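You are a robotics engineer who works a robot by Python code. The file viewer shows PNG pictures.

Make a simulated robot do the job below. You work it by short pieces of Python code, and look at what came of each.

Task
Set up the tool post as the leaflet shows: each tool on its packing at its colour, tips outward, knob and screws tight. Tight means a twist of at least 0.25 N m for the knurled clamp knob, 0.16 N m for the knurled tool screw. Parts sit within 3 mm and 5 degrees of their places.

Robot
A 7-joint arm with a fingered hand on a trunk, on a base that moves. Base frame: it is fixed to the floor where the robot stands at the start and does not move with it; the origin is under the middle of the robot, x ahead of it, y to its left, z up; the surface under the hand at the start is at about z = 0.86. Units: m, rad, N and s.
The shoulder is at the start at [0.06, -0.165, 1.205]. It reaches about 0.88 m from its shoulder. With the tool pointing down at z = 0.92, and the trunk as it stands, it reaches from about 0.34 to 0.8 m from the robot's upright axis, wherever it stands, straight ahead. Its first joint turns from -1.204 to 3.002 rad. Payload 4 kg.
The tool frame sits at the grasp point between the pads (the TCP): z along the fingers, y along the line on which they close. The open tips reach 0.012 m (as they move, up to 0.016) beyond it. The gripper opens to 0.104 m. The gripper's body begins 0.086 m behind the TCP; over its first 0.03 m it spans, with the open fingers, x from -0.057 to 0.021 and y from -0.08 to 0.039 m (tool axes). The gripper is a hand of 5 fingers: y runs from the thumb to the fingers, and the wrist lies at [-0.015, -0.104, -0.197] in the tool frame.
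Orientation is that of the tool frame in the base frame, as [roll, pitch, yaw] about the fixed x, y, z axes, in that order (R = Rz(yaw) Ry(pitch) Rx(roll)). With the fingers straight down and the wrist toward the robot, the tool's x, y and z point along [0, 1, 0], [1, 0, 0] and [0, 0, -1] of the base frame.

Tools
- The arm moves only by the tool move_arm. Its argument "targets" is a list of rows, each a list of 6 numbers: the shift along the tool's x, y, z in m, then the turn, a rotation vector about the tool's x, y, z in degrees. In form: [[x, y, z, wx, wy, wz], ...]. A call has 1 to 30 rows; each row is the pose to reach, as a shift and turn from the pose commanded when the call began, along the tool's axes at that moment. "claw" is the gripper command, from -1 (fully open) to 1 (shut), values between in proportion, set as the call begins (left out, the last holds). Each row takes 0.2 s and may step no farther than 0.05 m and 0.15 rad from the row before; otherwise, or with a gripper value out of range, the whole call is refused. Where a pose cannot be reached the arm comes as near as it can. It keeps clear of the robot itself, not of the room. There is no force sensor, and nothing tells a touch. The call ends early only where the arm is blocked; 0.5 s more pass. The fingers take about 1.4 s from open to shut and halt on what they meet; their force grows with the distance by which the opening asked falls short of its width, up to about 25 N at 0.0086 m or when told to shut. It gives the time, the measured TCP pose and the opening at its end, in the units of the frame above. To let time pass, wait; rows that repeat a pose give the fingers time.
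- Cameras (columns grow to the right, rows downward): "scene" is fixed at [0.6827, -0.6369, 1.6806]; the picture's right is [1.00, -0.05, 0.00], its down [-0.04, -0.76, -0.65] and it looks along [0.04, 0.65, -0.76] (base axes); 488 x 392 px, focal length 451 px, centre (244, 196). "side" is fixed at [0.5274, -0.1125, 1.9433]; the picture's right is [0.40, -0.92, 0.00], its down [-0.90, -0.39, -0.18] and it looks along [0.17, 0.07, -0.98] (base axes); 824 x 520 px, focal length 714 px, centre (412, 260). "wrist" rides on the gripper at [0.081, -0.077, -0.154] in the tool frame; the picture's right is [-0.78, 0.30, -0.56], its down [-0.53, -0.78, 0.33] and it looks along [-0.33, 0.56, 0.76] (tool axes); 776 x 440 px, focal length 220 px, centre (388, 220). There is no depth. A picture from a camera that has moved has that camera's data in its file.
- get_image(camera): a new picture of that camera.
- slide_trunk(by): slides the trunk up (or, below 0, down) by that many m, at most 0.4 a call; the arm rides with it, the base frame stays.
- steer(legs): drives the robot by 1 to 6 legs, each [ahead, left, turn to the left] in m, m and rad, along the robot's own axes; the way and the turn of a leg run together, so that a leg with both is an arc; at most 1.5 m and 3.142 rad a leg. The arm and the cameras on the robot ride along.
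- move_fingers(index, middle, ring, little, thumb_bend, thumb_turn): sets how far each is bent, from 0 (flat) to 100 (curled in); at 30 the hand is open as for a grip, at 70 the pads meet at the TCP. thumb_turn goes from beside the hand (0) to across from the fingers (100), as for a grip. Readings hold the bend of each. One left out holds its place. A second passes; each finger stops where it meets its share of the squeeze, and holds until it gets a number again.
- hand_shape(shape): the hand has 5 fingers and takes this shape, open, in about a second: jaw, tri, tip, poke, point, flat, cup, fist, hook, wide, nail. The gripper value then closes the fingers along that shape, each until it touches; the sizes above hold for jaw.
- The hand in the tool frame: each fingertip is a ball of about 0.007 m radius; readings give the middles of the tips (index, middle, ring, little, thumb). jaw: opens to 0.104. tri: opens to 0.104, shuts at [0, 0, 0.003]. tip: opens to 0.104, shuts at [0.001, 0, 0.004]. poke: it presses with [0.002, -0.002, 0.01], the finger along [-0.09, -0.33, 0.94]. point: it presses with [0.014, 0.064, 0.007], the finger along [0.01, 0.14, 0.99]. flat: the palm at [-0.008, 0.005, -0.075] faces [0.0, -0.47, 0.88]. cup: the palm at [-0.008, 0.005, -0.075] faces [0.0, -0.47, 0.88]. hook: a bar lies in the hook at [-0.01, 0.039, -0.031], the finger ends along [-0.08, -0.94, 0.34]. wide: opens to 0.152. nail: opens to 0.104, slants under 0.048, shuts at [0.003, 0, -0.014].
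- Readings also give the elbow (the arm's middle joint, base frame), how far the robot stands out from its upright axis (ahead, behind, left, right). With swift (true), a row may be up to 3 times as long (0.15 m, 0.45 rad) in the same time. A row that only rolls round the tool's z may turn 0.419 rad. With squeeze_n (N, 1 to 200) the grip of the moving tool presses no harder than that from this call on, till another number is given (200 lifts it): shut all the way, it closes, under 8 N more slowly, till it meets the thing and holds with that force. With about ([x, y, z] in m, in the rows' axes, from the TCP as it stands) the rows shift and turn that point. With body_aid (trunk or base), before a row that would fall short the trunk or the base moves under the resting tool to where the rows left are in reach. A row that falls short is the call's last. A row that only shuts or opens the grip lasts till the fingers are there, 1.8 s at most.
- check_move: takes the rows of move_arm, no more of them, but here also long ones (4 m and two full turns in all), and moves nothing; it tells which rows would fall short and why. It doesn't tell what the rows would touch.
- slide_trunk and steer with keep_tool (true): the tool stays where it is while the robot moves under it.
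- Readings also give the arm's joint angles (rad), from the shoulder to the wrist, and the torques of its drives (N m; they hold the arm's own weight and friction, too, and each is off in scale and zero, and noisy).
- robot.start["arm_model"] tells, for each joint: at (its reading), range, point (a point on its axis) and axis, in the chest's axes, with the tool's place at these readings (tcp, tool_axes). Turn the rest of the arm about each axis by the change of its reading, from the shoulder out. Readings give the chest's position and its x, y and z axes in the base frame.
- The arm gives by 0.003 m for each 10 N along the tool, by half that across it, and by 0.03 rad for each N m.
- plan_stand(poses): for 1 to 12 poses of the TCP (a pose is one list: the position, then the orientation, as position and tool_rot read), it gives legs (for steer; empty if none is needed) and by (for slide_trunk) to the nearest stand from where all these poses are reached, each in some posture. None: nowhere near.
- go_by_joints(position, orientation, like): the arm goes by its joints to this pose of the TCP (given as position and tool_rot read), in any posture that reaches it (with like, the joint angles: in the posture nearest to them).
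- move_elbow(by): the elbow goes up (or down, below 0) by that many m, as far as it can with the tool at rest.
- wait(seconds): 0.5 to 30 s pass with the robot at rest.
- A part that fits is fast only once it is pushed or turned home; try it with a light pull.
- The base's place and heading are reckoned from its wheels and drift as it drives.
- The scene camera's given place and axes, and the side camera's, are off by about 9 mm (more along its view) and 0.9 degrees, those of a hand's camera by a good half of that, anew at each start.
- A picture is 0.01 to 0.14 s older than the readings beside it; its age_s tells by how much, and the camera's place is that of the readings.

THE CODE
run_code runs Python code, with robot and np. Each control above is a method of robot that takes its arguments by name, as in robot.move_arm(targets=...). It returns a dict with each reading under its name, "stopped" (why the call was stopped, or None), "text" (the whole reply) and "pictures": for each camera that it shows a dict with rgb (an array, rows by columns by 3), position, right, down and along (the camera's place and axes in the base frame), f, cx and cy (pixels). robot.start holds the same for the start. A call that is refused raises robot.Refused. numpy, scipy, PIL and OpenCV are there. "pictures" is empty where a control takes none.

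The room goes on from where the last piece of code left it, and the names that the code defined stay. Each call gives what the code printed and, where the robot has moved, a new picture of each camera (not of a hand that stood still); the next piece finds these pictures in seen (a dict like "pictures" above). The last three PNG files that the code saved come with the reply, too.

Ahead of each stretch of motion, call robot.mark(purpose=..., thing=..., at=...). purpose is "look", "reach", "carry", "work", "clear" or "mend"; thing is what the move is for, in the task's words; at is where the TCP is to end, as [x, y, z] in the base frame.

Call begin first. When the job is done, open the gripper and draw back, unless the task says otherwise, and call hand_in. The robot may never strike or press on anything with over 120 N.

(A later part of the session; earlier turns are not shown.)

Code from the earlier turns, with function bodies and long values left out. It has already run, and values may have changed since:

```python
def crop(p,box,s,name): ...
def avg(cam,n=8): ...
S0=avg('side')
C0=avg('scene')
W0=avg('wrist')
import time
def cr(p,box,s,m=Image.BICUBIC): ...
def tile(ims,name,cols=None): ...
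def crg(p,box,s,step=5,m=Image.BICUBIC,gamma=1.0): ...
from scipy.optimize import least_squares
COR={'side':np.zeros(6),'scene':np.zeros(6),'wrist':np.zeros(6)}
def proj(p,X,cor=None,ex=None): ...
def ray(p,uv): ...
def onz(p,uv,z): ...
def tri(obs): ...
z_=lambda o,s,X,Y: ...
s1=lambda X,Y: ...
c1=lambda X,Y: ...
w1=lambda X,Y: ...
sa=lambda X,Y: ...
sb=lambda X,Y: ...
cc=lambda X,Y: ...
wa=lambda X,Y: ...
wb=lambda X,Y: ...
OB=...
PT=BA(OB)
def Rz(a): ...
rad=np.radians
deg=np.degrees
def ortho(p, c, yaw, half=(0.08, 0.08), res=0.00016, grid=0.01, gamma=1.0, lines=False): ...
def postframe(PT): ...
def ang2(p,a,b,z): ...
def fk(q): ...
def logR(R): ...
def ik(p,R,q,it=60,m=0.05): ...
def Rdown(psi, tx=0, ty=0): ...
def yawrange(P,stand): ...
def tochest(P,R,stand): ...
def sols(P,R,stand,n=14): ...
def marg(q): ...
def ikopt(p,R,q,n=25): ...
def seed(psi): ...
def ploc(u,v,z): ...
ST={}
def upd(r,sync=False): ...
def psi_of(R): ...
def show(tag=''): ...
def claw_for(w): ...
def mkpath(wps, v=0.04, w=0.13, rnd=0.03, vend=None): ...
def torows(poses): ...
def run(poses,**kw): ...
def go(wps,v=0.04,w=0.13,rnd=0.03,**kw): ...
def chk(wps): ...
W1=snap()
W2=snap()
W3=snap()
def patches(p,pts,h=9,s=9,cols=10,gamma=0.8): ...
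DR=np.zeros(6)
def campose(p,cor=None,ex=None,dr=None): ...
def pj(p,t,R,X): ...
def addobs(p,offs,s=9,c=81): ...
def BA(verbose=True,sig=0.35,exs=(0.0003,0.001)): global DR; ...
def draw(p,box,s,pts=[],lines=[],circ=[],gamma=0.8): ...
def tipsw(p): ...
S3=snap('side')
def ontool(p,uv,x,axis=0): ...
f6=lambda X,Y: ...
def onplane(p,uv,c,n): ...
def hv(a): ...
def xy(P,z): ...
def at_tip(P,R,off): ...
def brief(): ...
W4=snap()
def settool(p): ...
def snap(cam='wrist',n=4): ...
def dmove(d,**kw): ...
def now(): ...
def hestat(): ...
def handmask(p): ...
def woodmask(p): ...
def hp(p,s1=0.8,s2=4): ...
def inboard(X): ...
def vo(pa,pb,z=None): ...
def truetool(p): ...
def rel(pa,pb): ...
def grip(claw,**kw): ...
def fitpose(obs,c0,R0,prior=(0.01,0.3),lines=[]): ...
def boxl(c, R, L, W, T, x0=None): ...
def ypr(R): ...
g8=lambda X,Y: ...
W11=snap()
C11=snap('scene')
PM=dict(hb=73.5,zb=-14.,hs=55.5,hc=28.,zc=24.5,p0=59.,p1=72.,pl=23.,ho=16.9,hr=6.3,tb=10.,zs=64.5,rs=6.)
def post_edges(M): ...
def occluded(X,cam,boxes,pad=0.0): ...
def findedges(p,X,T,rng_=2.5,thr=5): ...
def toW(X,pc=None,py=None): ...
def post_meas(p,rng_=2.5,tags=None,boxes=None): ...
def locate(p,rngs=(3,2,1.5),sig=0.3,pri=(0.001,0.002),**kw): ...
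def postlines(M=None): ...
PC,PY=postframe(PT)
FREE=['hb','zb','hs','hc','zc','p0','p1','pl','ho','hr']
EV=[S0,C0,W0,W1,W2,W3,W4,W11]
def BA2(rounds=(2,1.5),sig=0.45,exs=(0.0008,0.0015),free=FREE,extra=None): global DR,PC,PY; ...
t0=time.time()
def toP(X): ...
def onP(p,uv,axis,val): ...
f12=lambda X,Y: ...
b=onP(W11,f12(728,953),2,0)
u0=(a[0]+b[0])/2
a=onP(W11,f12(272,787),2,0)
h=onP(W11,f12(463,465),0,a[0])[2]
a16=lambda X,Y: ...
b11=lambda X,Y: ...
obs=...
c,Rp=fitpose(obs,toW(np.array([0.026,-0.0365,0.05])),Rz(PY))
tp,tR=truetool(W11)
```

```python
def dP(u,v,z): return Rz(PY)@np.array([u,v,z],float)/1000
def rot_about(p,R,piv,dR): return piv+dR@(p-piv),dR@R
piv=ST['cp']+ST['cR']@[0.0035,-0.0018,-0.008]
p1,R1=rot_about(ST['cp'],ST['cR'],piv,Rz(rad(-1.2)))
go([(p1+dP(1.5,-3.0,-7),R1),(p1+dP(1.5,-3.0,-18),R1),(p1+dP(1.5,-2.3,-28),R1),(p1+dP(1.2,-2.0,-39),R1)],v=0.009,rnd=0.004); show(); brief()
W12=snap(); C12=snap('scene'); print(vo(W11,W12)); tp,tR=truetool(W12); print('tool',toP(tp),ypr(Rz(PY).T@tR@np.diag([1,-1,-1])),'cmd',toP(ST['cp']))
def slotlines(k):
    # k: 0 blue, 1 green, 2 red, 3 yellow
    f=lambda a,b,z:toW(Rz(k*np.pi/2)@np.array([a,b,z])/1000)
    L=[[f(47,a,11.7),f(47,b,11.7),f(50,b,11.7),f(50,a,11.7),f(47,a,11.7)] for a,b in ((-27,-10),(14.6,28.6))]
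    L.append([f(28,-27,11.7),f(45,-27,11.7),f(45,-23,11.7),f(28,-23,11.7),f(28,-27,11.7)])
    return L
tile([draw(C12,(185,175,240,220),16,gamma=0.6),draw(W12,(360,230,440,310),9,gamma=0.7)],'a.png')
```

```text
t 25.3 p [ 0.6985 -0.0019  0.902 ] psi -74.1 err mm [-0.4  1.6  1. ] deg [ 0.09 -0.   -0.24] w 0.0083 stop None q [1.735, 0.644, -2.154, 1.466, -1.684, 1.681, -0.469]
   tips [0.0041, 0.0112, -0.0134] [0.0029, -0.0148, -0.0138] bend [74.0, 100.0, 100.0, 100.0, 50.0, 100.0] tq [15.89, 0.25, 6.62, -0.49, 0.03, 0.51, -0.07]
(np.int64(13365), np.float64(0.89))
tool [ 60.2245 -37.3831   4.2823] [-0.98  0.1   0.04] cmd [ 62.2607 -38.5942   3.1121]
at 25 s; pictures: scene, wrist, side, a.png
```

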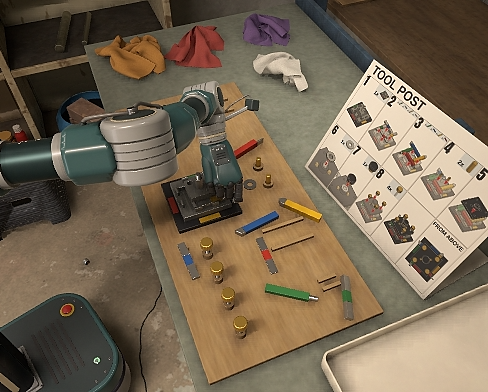

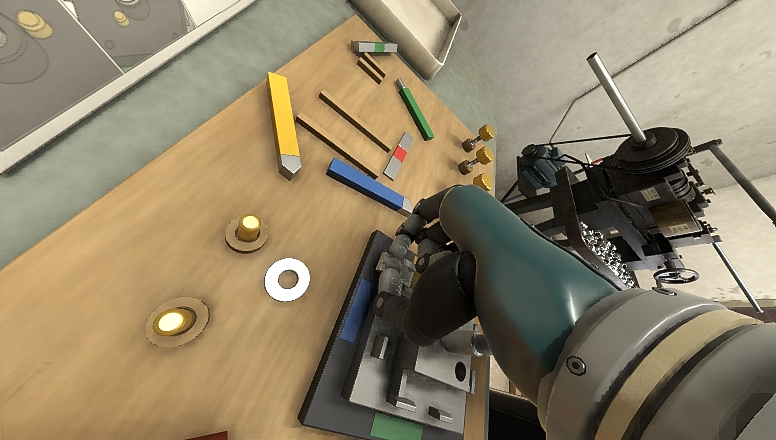

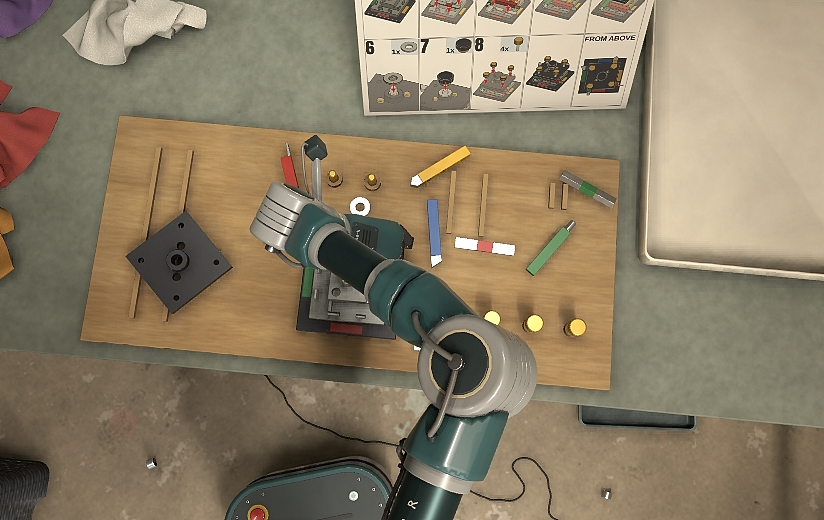

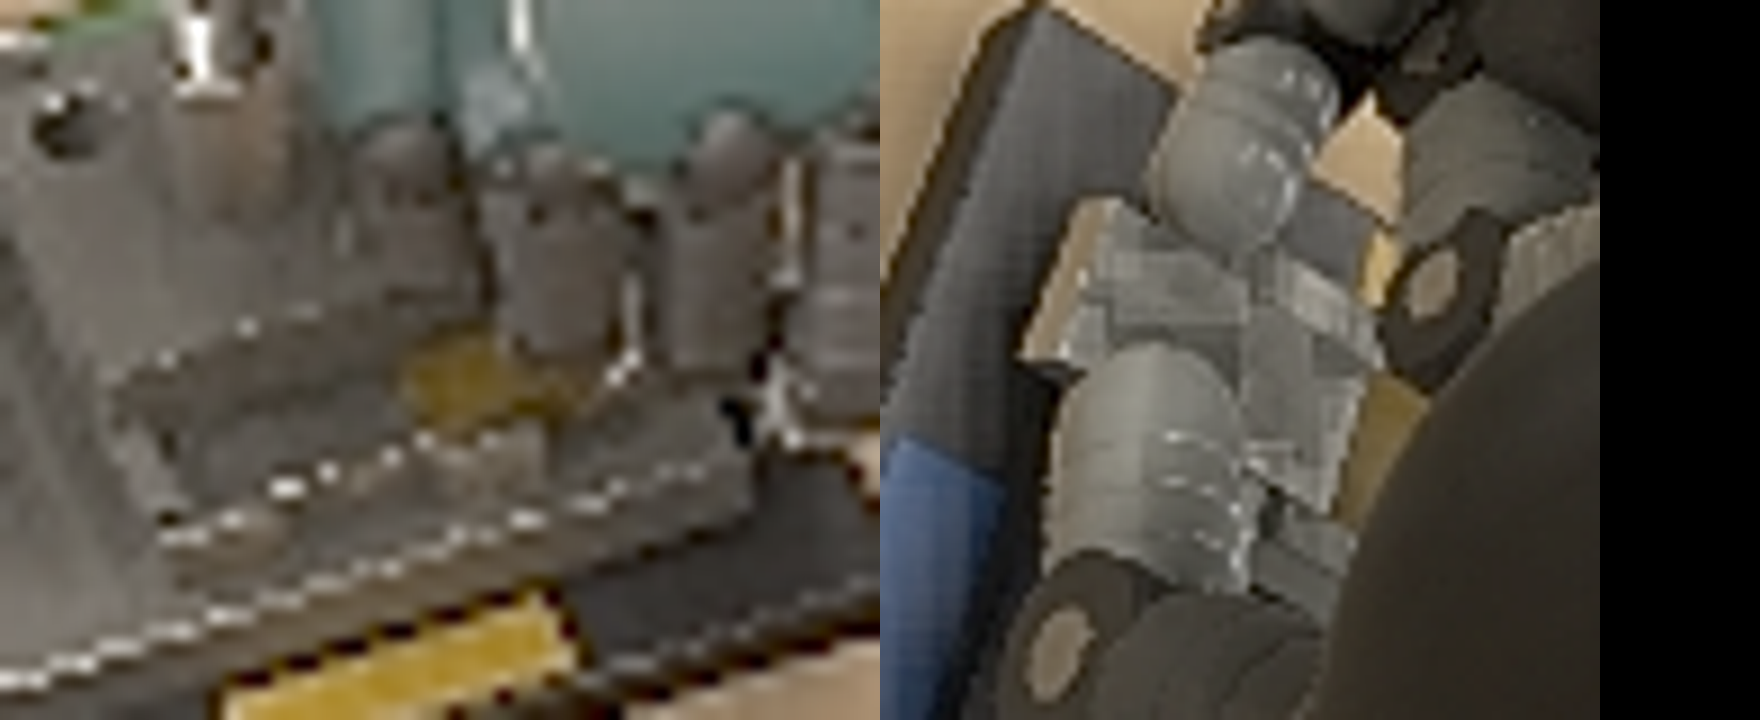

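```python
b9=lambda X,Y:(360+(X-880)/9,230+Y/9)
obs=[(C12,[-.012,.0075,0],a16(395,370)),(C12,[-.012,-.0075,0],a16(430,437)),(C12,[-.046,.0075,0],a16(190,450)),
(W12,[.046,-.0075,0],b9(1118,198)),(W12,[.046,.0075,0],b9(1058,362)),(W12,[.012,-.0075,0],b9(1372,372)),(W12,[.012,.0075,0],b9(1335,520))]
c,Rp=fitpose(obs,toW(np.array([0.026,-0.0365,0.01])),Rz(PY))
print(toP(c),ypr(Rz(PY).T@Rp)); print('butt',toP(c+Rp@[-.046,0,0]),'end',toP(c+Rp@[.046,0,0]))
tile([draw(C12,(185,175,240,220),16,lines=boxl(c,Rp,.092,.015,.005)[:1]+slotlines(3),gamma=0.6),draw(W12,(360,230,440,310),9,lines=boxl(c,Rp,.092,.015,.005)[:1])],'a.png')
```

```text
res [ 0.2 -0.5  0.3 -0.3 -1.2  0.3 -0.1  0.6  0.3 -0.3  0.  -0.4 -0.5 -0.2] sd mm [0.4 0.4 0.5] deg [1.9 0.8 0.5]
[ 26.7233 -35.1259  10.958 ] [ 1.62 -6.16 -4.88]
butt [-18.9925 -36.4212   6.0199] end [ 72.4391 -33.8305  15.8961]
at 25 s; pictures: a.png
```

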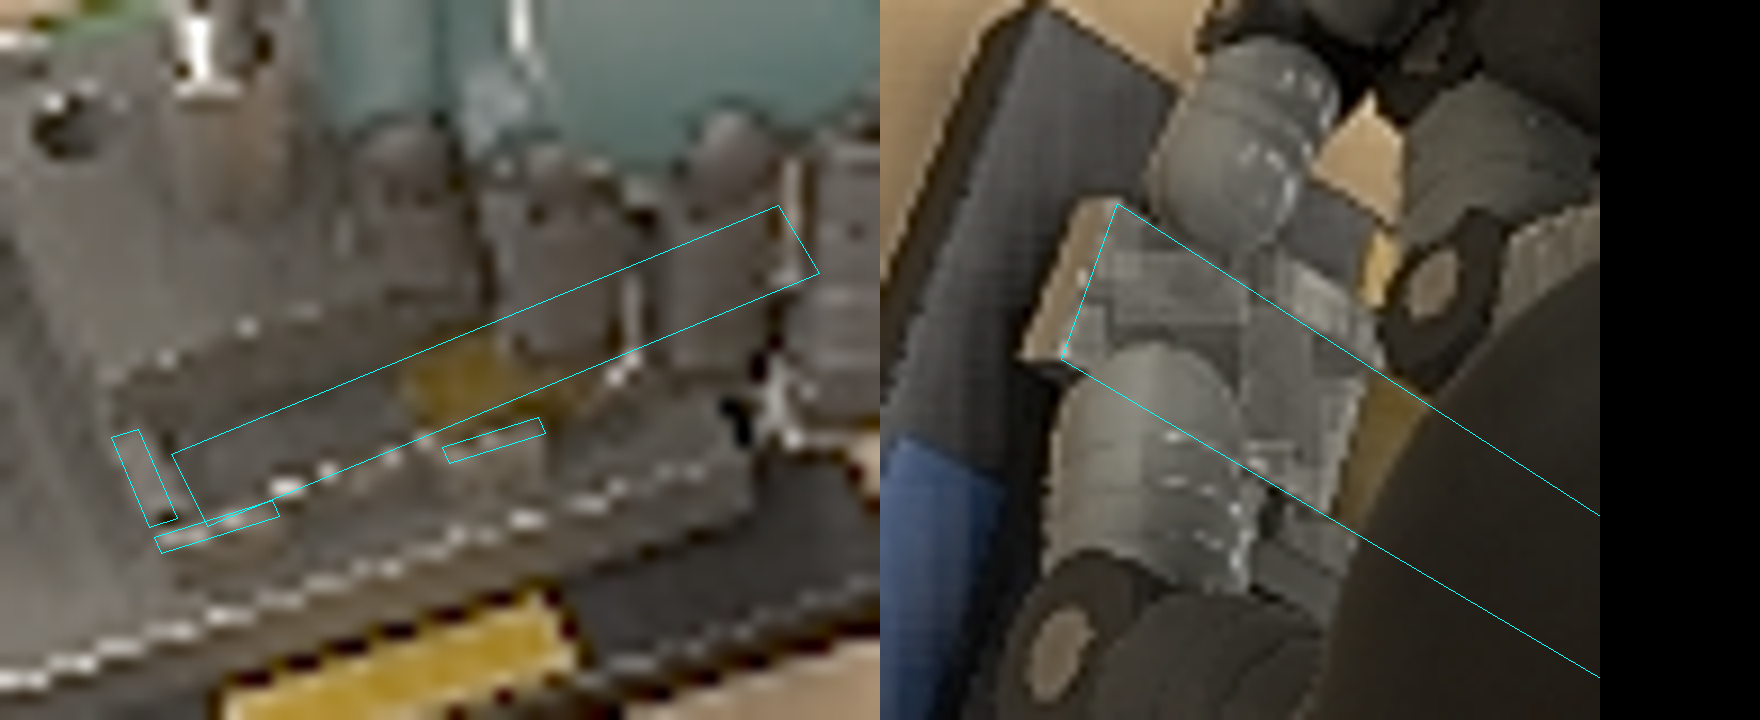

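```python
p1=ST['cp'].copy(); R1=ST['cR'].copy()
run([(p1+dP(-0.7,-0.6,-4),R1),(p1+dP(-1.6,-0.9,-7),R1),(p1+dP(-2.4,-0.9,-8.5),R1)]); show(); brief()
W13=snap(); C13=snap('scene'); print(vo(W12,W13)); tp,tR=truetool(W13); print('tool',toP(tp),ypr(Rz(PY).T@tR@np.diag([1,-1,-1])),'cmd',toP(ST['cp']))
def seat(k,L=92,W=15.5,zt=5,a0=-22.5):
    f=lambda a,b,z:toW(Rz(k*np.pi/2)@np.array([a,b,z])/1000)
    return [[f(36.4-W/2,a0,zt),f(36.4+W/2,a0,zt),f(36.4+W/2,a0+L,zt),f(36.4-W/2,a0+L,zt),f(36.4-W/2,a0,zt)]]
def band(k,zt=5): return seat(k,24,15.5,zt,-22.5+34)
tile([draw(C13,(185,175,240,220),16,lines=seat(3)+band(3),gamma=0.6),draw(W13,(360,230,440,310),9,lines=seat(3)+band(3),gamma=0.7)],'a.png')
```

```text
t 26.2 p [ 0.6956 -0.0029  0.8968] psi -74.2 err mm [-1.3  2.2  4.3] deg [ 0.26  0.23 -0.12] w 0.0084 stop None q [1.724, 0.648, -2.155, 1.47, -1.691, 1.67, -0.461]
   tips [0.0041, 0.0112, -0.0134] [0.0028, -0.0133, -0.0143] bend [74.0, 100.0, 100.0, 100.0, 50.0, 100.0] tq [12.15, 0.42, 5.27, -0.47, 0.46, 0.26, -0.05]
(np.int64(19347), np.float64(0.9))
tool [ 58.3758 -38.0225  -1.5169] [-0.98 -0.1   0.12] cmd [ 59.8607 -39.4942  -5.3879]
at 26 s; pictures: scene, wrist, side, a.png
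```

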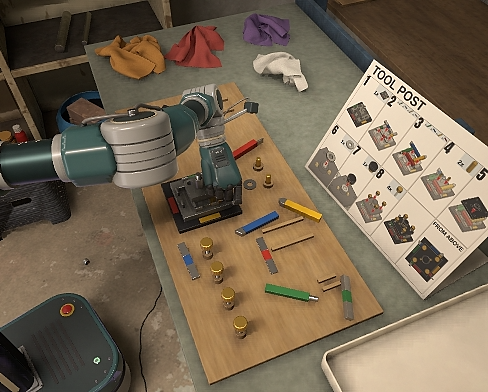

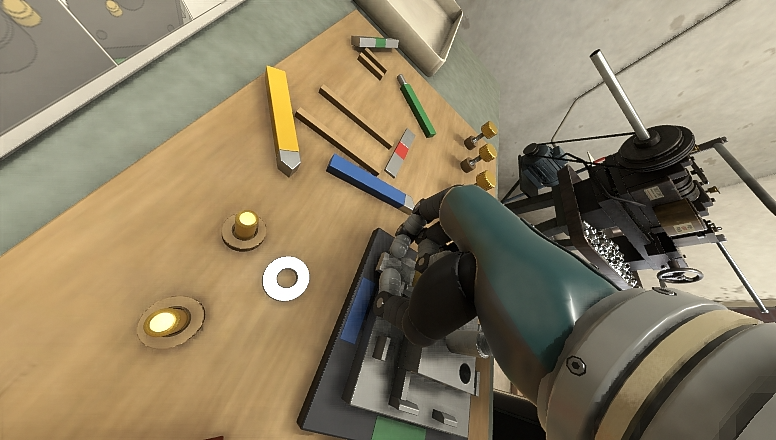

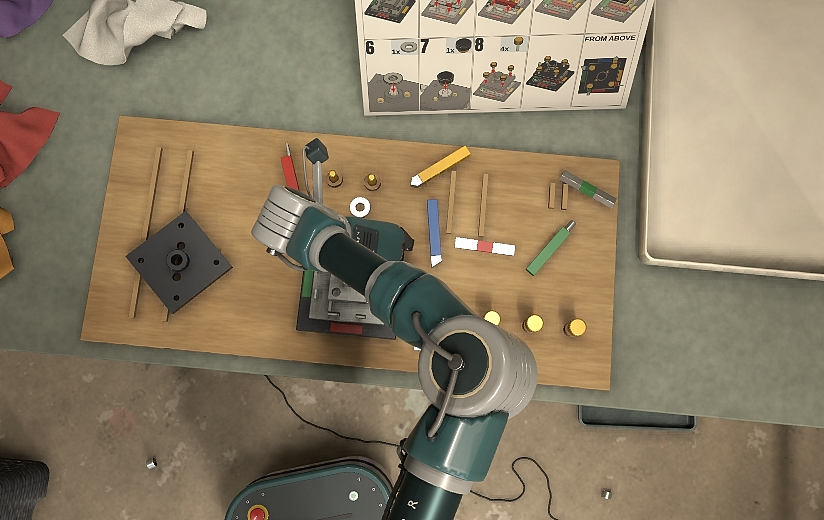

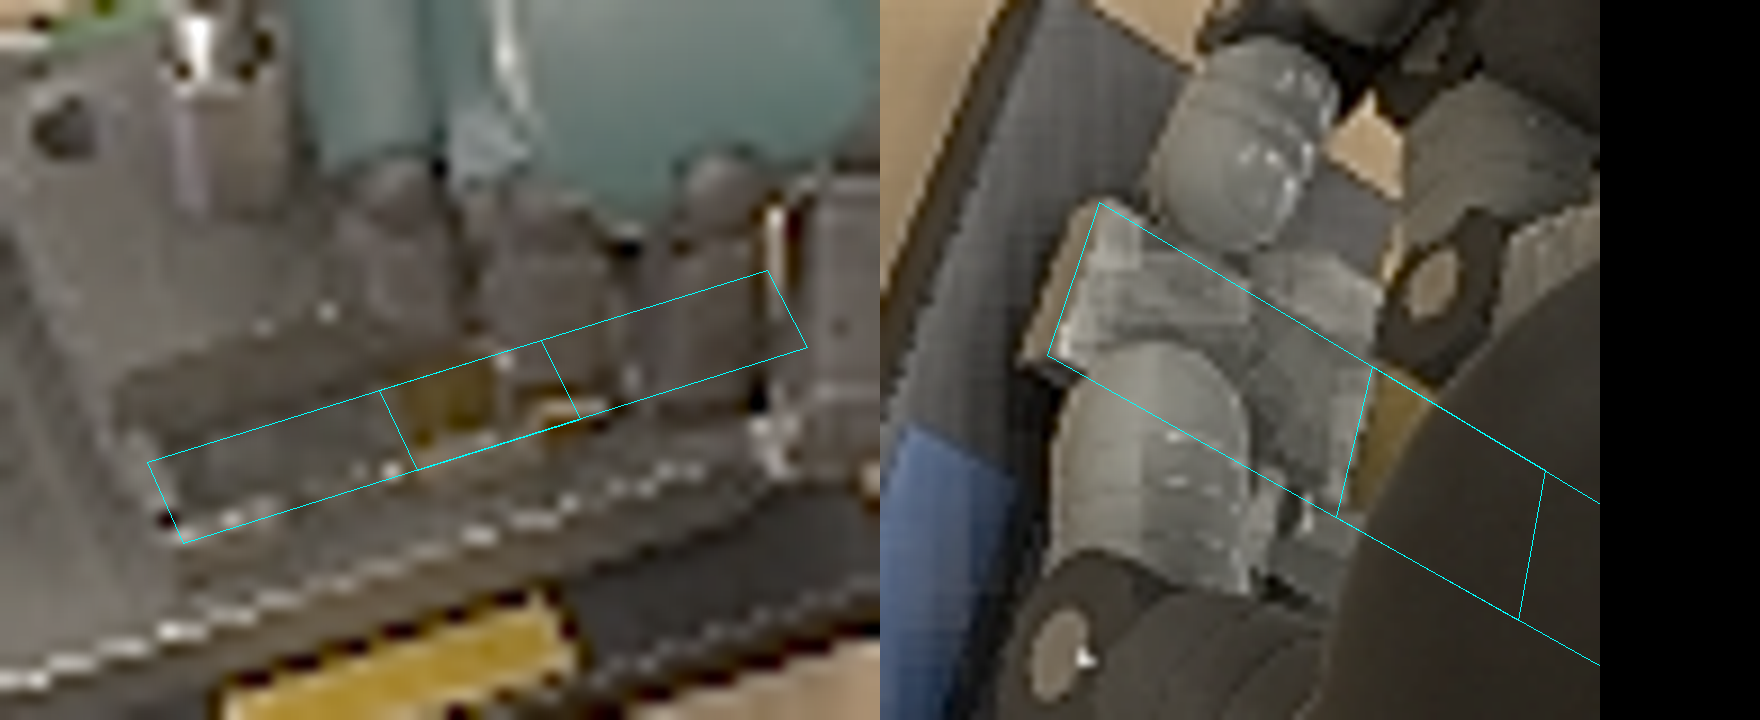

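```python
robot.mark(purpose='clear',thing='yellow packing',at=list(ST['cp']+[0,0,0.06]))
p1=ST['cp'].copy()
run([(p1+[0,0,0.002],ST['cR'])]*3,claw=claw_for(0.028)); show(); brief()
go([(p1+[0,0,0.03],ST['cR']),(p1+dP(0,-15,75),ST['cR'])],v=0.03); show()
W14=snap(); C14=snap('scene'); print(vo(W11,W14))
tile([draw(C14,(185,175,245,225),14,lines=seat(3)+band(3),gamma=0.6),draw(W14,(330,230,440,340),7,lines=seat(3)+band(3),gamma=0.7)],'a.png')
```

```text
t 27.3 p [ 0.6952 -0.0051  0.8938] psi -74.2 err mm [-1.7 -0.  -0.7] deg [ 0.03 -0.06 -0.18] w 0.0277 stop None q [1.724, 0.649, -2.155, 1.473, -1.691, 1.67, -0.461]
   tips [0.002, 0.0209, -0.0137] [0.003, -0.023, -0.0143] bend [71.0, 96.0, 99.0, 100.0, 50.0, 100.0] tq [15.55, -0.09, 6.6, -1.08, 0.04, 0.51, 0.01]
 t 28.7 p [ 0.7005 -0.0186  0.9691] psi -74.2 err mm [-0.7  0.9  1.6] deg [ 0.15 -0.06 -0.18] w 0.0279 stop None q [1.861, 0.717, -2.124, 1.539, -1.656, 1.785, -0.524]
(np.int64(15040), np.float64(0.89))
at 29 s; pictures: scene, wrist, side, a.png
```

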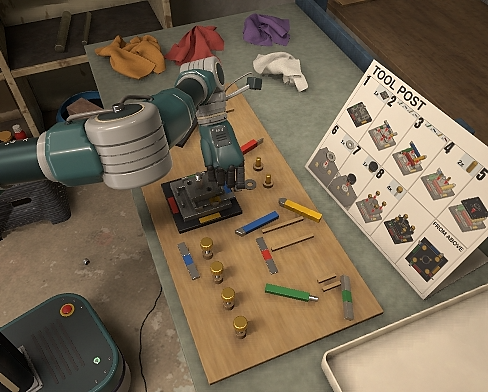

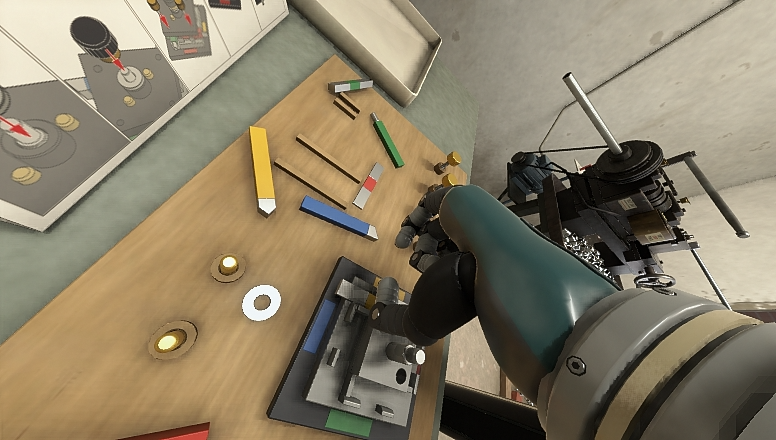

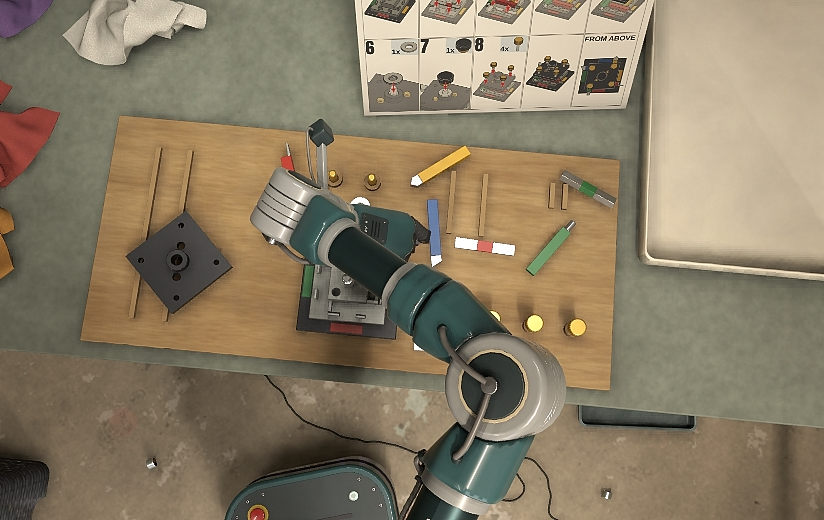

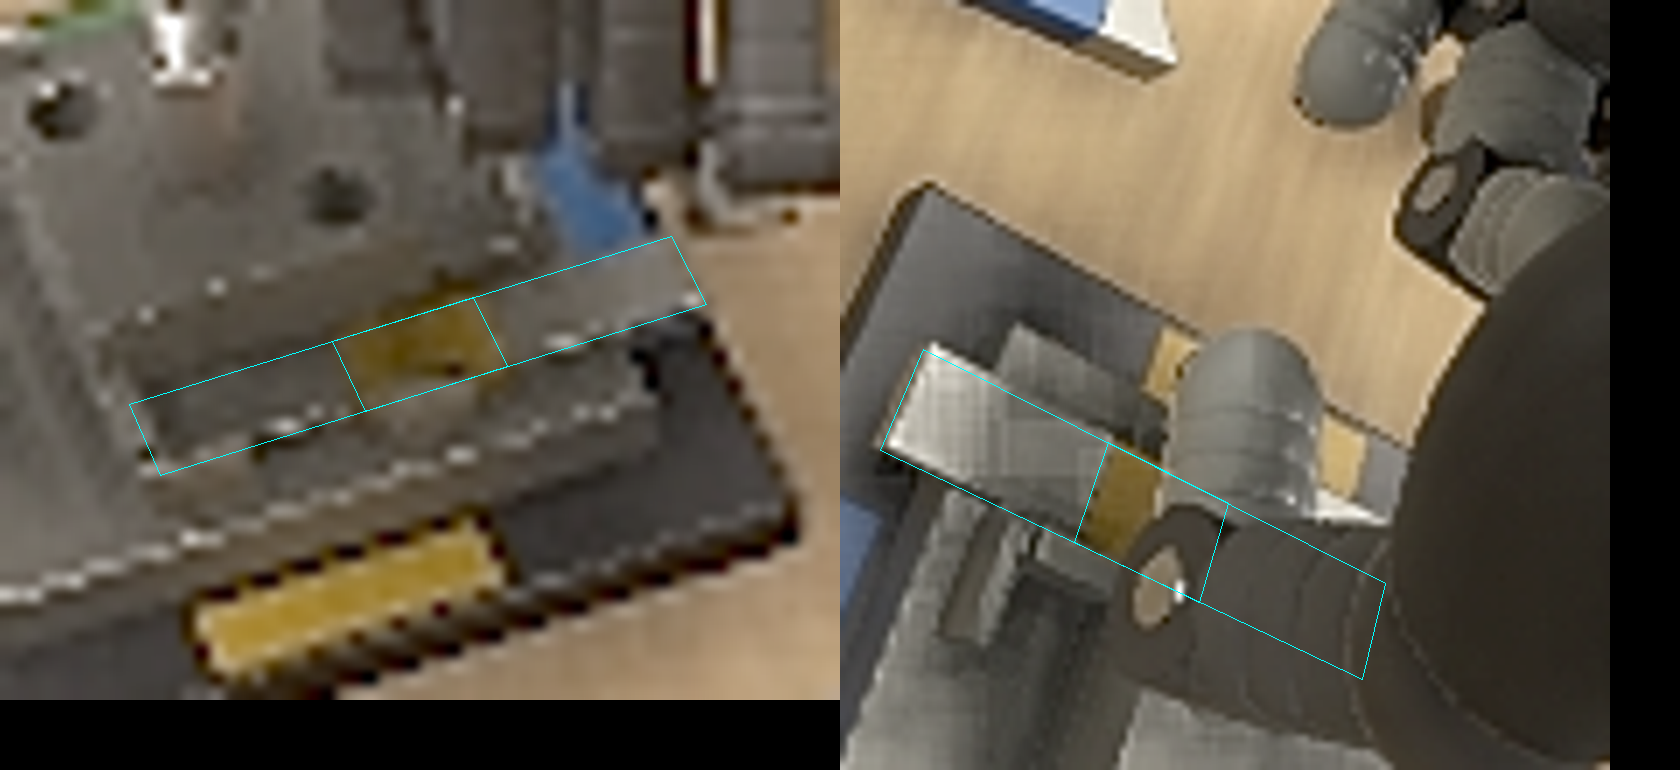

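```python
ims=[ortho(p,PT['pkR'],rad(-75.7),(0.07,0.035),0.00025) for p in (S0,C0,W11,W14)]
ims+=[ortho(p,PT['pkB'],rad(-68.5),(0.07,0.035),0.00025) for p in (S3,C0,W1,W0)]
tile(ims,'a.png',2)
tile([crg(W14,(318,68,388,128),10),crg(W13,(340,25,410,85),10),crg(W4,(465,60,510,100),15),crg(C14,(315,268,365,328),10)],'b.png',2)
```

```text
at 29 s; pictures: a.png, b.png
```

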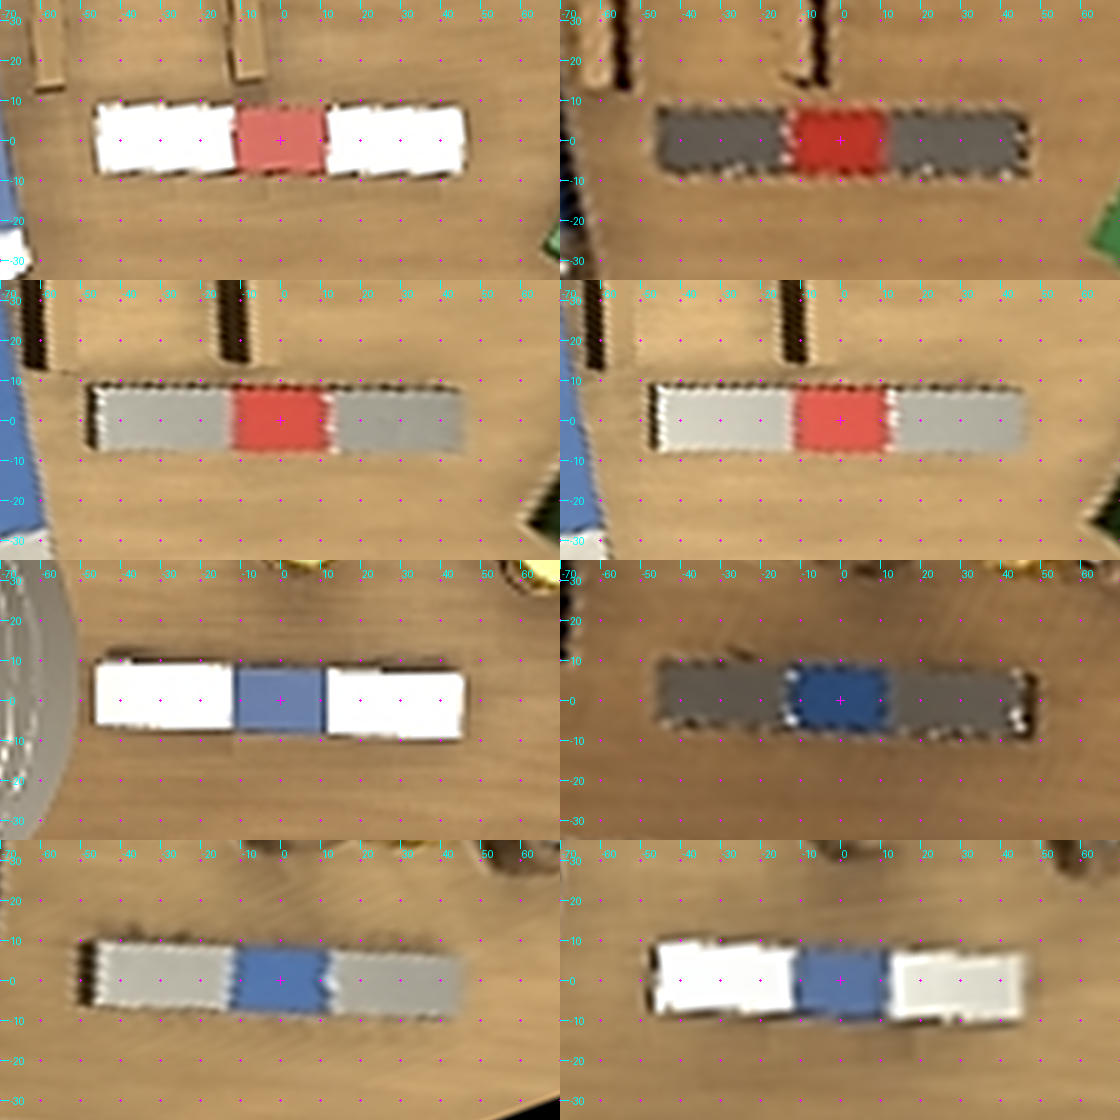

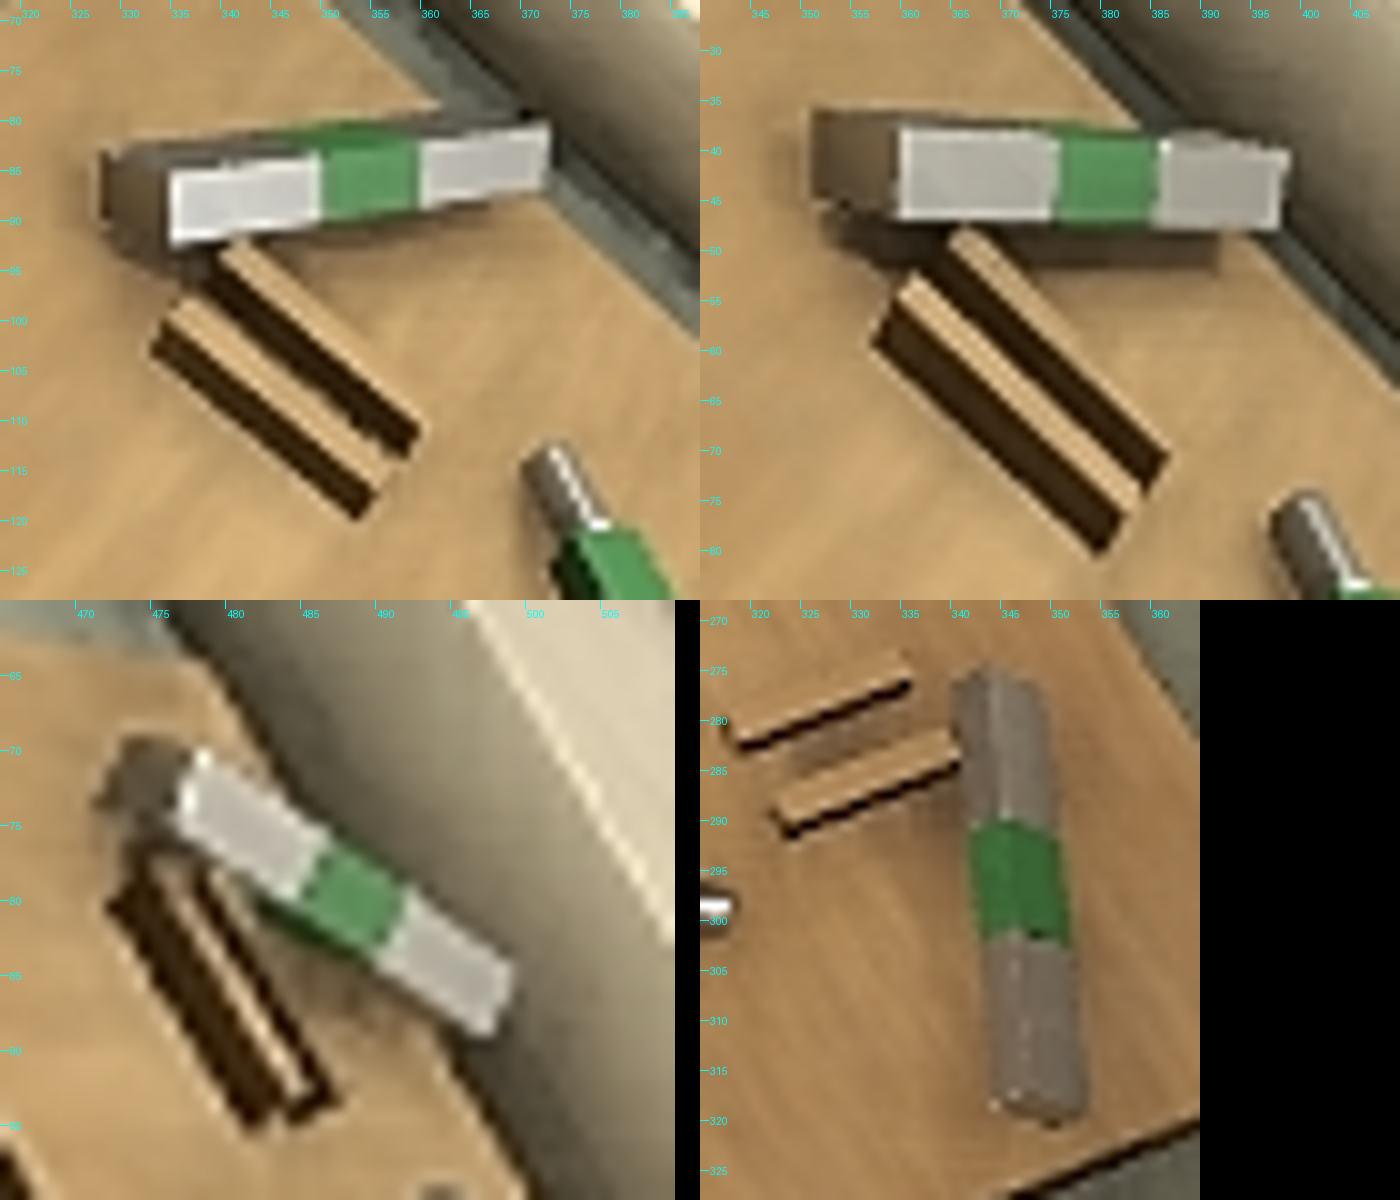

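```python
PKR=(PT['pkR'].copy(),-75.9); PKB=(PT['pkB'].copy(),-70.0)
R=Rdown(14.1); pp=PKR[0]+0.0375*hv(-75.9)
tgt=at_tip(xy(pp,0.876),R,[0.0025,-0.001,0])
wp=[(xy(0.35*ST['cp']+0.65*tgt,0.975),Rdown(-17)),(xy(tgt,0.925),R),(tgt,R)]
chk(wp)
robot.mark(purpose='reach',thing='red packing',at=list(xy(tgt,0.864)))
go(wp,v=0.035,rnd=0.02); show(); brief()
W15=snap(); print(vo(W14,W15),W15['ex']*1000)
def tt(p):
    tp,tR=truetool(p); print('true',tp,'psi %.2f'%psi_of(tR),'true-cmd mm',np.round((tp-ST['cp'])*1000,1),'deg',np.round(deg(logR(ST['cR'].T@tR)),2)); return tp,tR
def tips(p):
    tp,tR=truetool(p); return tp+p['tips']@tR.T
tt(W15)
draw(W15,(300,170,470,340),6,circ=[(X,0.007) for X in tips(W15)[[0,4]]],gamma=0.7,lines=boxl(PKR[0],Rz(rad(PKR[1])),.092,.0155,.002)[:1]).save('a.png')
```

```text
every row is in reach
fingertips at the last pose, as now bent (base frame): [[0.79, -0.18, 0.891], [0.768, -0.197, 0.924], [0.769, -0.213, 0.932], [0.77, -0.224, 0.939], [0.748, -0.19, 0.892]]
 t 32.0 p [ 0.7708 -0.1859  0.8761] psi 13.9 err mm [-0.9  2.1  0.1] deg [0.03 0.06 0.17] w 0.0279 stop None q [1.798, 1.454, -2.206, 1.686, -2.145, 0.668, -2.222]
   tips [0.002, 0.0209, -0.0137] [0.0035, -0.022, -0.0146] bend [71.0, 93.0, 95.0, 96.0, 50.0, 100.0] tq [8.15, -1.83, 8.39, -0.5, 0.01, -0.61, 0.08]
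(np.int64(3966), np.float64(0.75)) [ 0.3323  0.1568 -3.4193 -5.7016 -2.5002  0.8006]
true [ 0.7675 -0.188   0.8778] psi 13.85 true-cmd mm [-4.2  0.   1.8] deg [0.29 0.08 0.25]
at 32 s; pictures: scene, wrist, side, a.png
```

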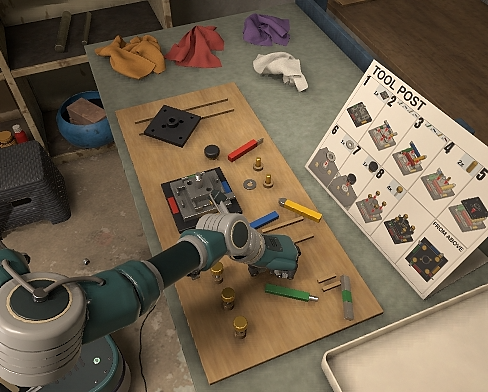

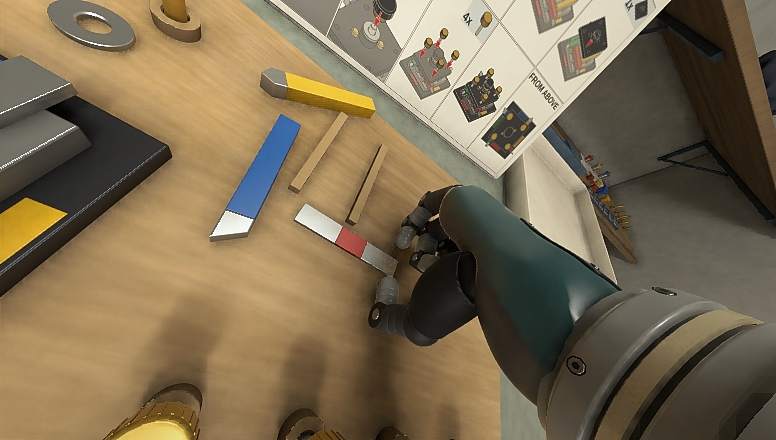

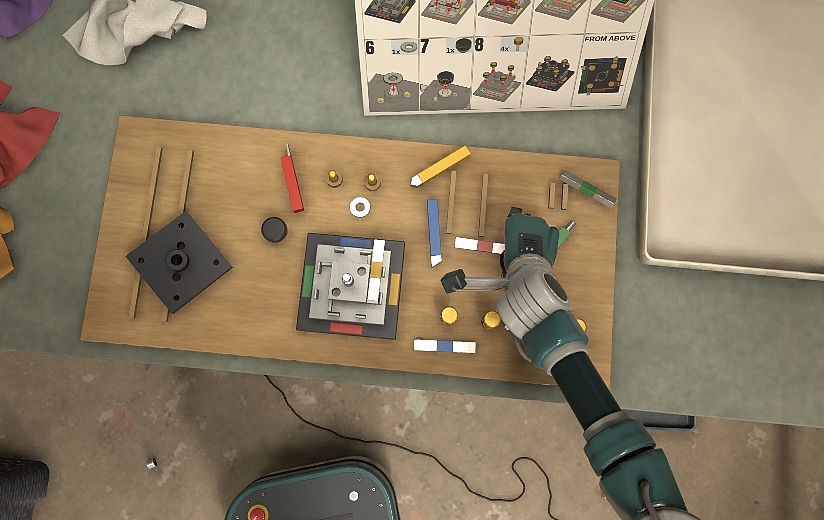

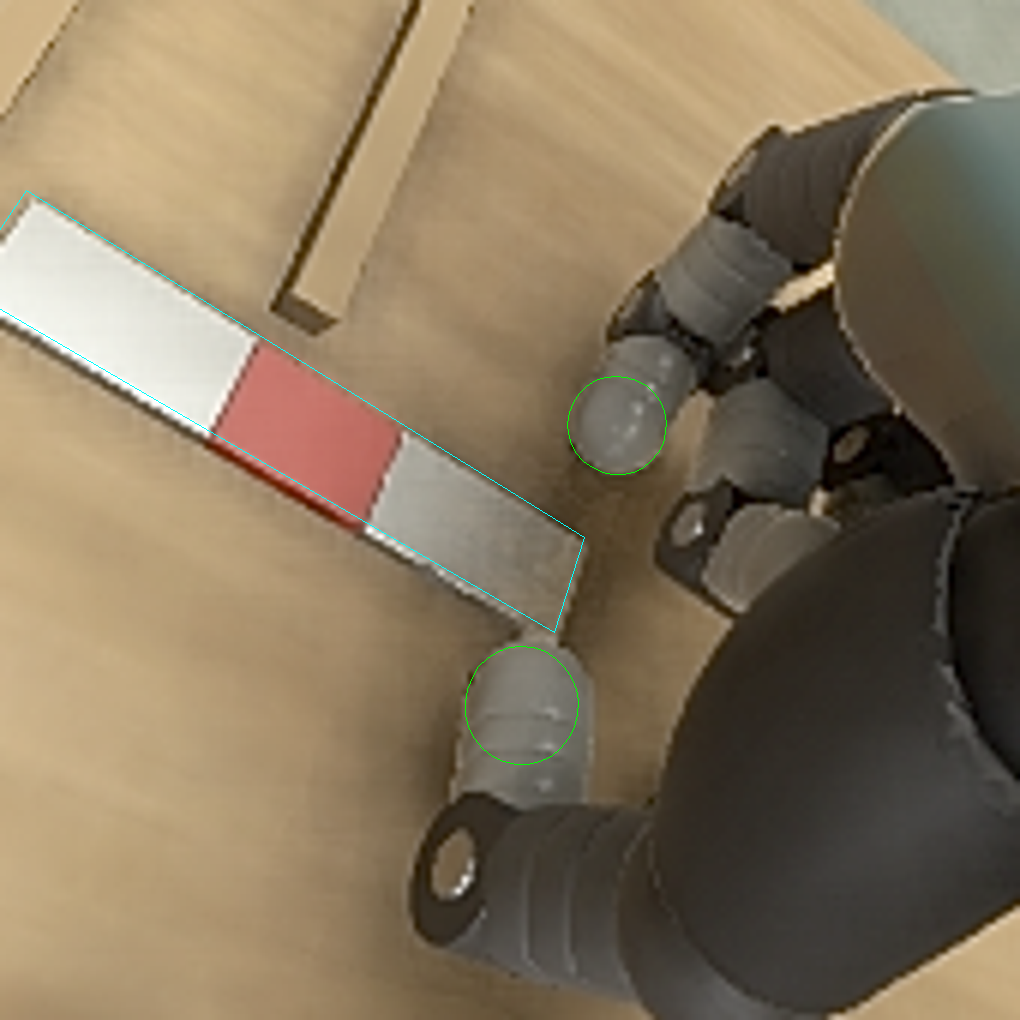

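```python
k6=lambda X,Y:(300+X/6,170+Y/6)
obs=[(W15,[.046,.0076,0],k6(583,538)),(W15,[.046,-.0076,0],k6(555,630)),(W15,[-.046,.0076,0],k6(33,200)),(W15,[.012,.0076,0],k6(404,431)),(W15,[.012,-.0076,0],k6(364,523)),(W15,[-.012,.0076,0],k6(259,340)),(W15,[-.012,-.0076,0],k6(211,432))]
c,Rp=fitpose(obs,PKR[0],Rz(rad(PKR[1])),prior=[.01,.01,.0015,.003,.003,.1]); print(c,ypr(Rp),c-PKR[0])
tp,tR=truetool(W15); pp=c+Rp@[0.0375,0,0]; d=pp-(tp+tR@[0.003,-0.0006,0]); print(d*1000)
p1=ST['cp']+xy(d,0)
run([(xy(p1,0.870),ST['cR']),(xy(p1,0.865),ST['cR']),(xy(p1,0.862),ST['cR'])]); show(); brief()
W16=snap(); rel(W15,W16); tt(W16)
```

```text
res [ 0.3  0.2  0.2  0.4 -0.1  0.1 -0.3 -0.6 -0.1 -0.3  0.  -0.1  0.1  0.2] sd mm [0.3 0.2 0.6] deg [0.2 0.2 0.3]
[ 0.7619 -0.1506  0.8747] [-75.57   0.04  -0.  ] [ 0.0009 -0.0011 -0.0018]
[ 5.0306 -1.6901 -3.0401]
 t 32.9 p [ 0.7758 -0.1883  0.865 ] psi 14.0 err mm [-0.9  1.4  3. ] deg [-0.15  0.17  0.05] w 0.0283 stop None q [1.766, 1.429, -2.213, 1.651, -2.155, 0.625, -2.199]
   tips [0.002, 0.0209, -0.0137] [0.0018, -0.0206, -0.0149] bend [71.0, 93.0, 95.0, 96.0, 50.0, 100.0] tq [5.5, -1.56, 6.33, 0.13, 0.38, -0.38, 0.05]
  vo (np.int64(22206), np.float64(0.88)) moved mm [  5.03  -1.05 -11.33] deg [-0.21  0.09  0.04] now [ 0.7725 -0.189   0.8664]
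true [ 0.7725 -0.189   0.8664] psi 13.81 true-cmd mm [-4.2  0.7  4.4] deg [0.08 0.17 0.29]
at 33 s; pictures: scene, wrist, side
```

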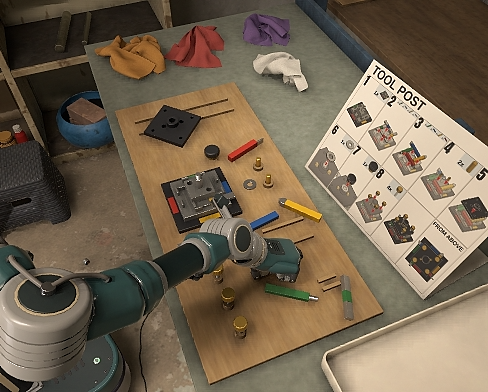

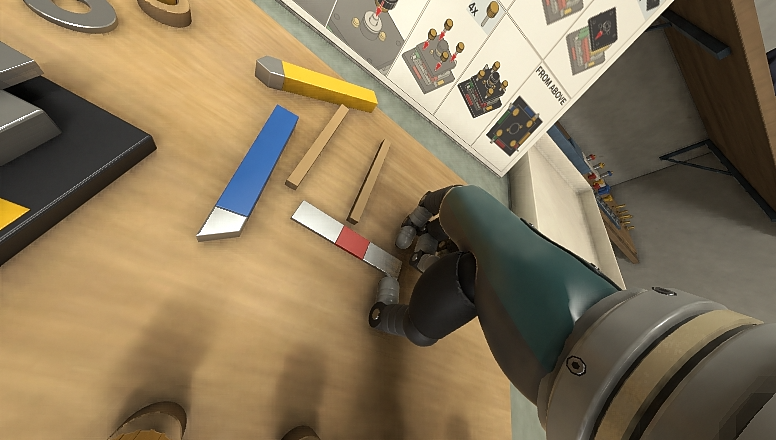

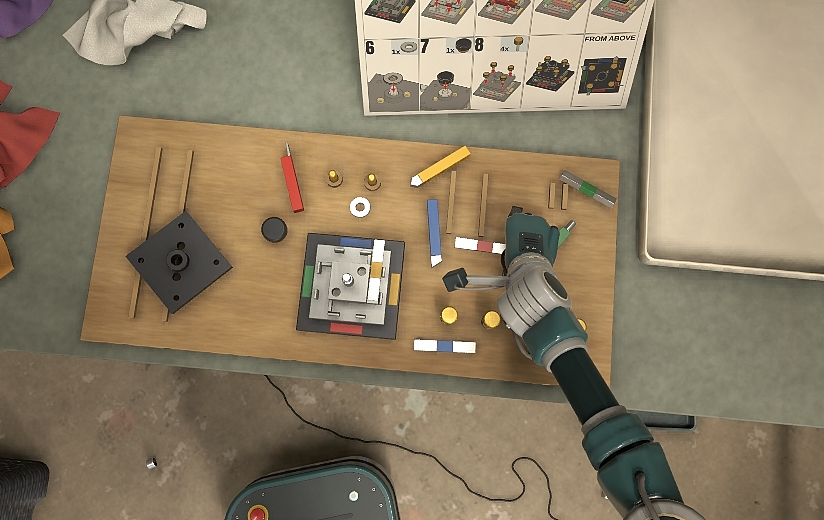

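```python
grip(1.0,squeeze_n=10); show(); brief()
W17=snap()
robot.mark(purpose='carry',thing='red packing',at=list(toW(np.array([-0.0365,-0.058,-0.005]))))
run([(ST['cp']+[0,0,0.008*k],ST['cR']) for k in (1,2)]); show(); brief()
W18=snap()
tile([draw(p,(285,190,435,320),5.5,gamma=0.7) for p in (W17,W18)],'a.png')
```

```text
t 33.7 p [ 0.7758 -0.1878  0.8648] psi 14.0 err mm [-0.9  1.9  2.8] deg [-0.15  0.17  0.05] w 0.0184 stop None q [1.765, 1.428, -2.213, 1.651, -2.155, 0.625, -2.199]
   tips [0.003, 0.0136, -0.0139] [0.0023, -0.0164, -0.0144] bend [73.0, 93.0, 95.0, 96.0, 50.0, 100.0] tq [6.6, -1.53, 6.28, -0.65, 0.24, -0.31, -0.03]
 t 34.6 p [ 0.7761 -0.1887  0.8782] psi 14.0 err mm [-0.6  1.   0.2] deg [-0.09  0.06  0.05] w 0.0103 stop None q [1.791, 1.45, -2.192, 1.67, -2.126, 0.668, -2.244]
   tips [0.0033, 0.0124, -0.014] [0.0026, -0.0157, -0.0145] bend [74.0, 96.0, 98.0, 99.0, 50.0, 100.0] tq [7.72, -2.83, 8.19, -0.74, 0.1, -0.58, -0.06]
at 35 s; pictures: scene, wrist, side, a.png
```

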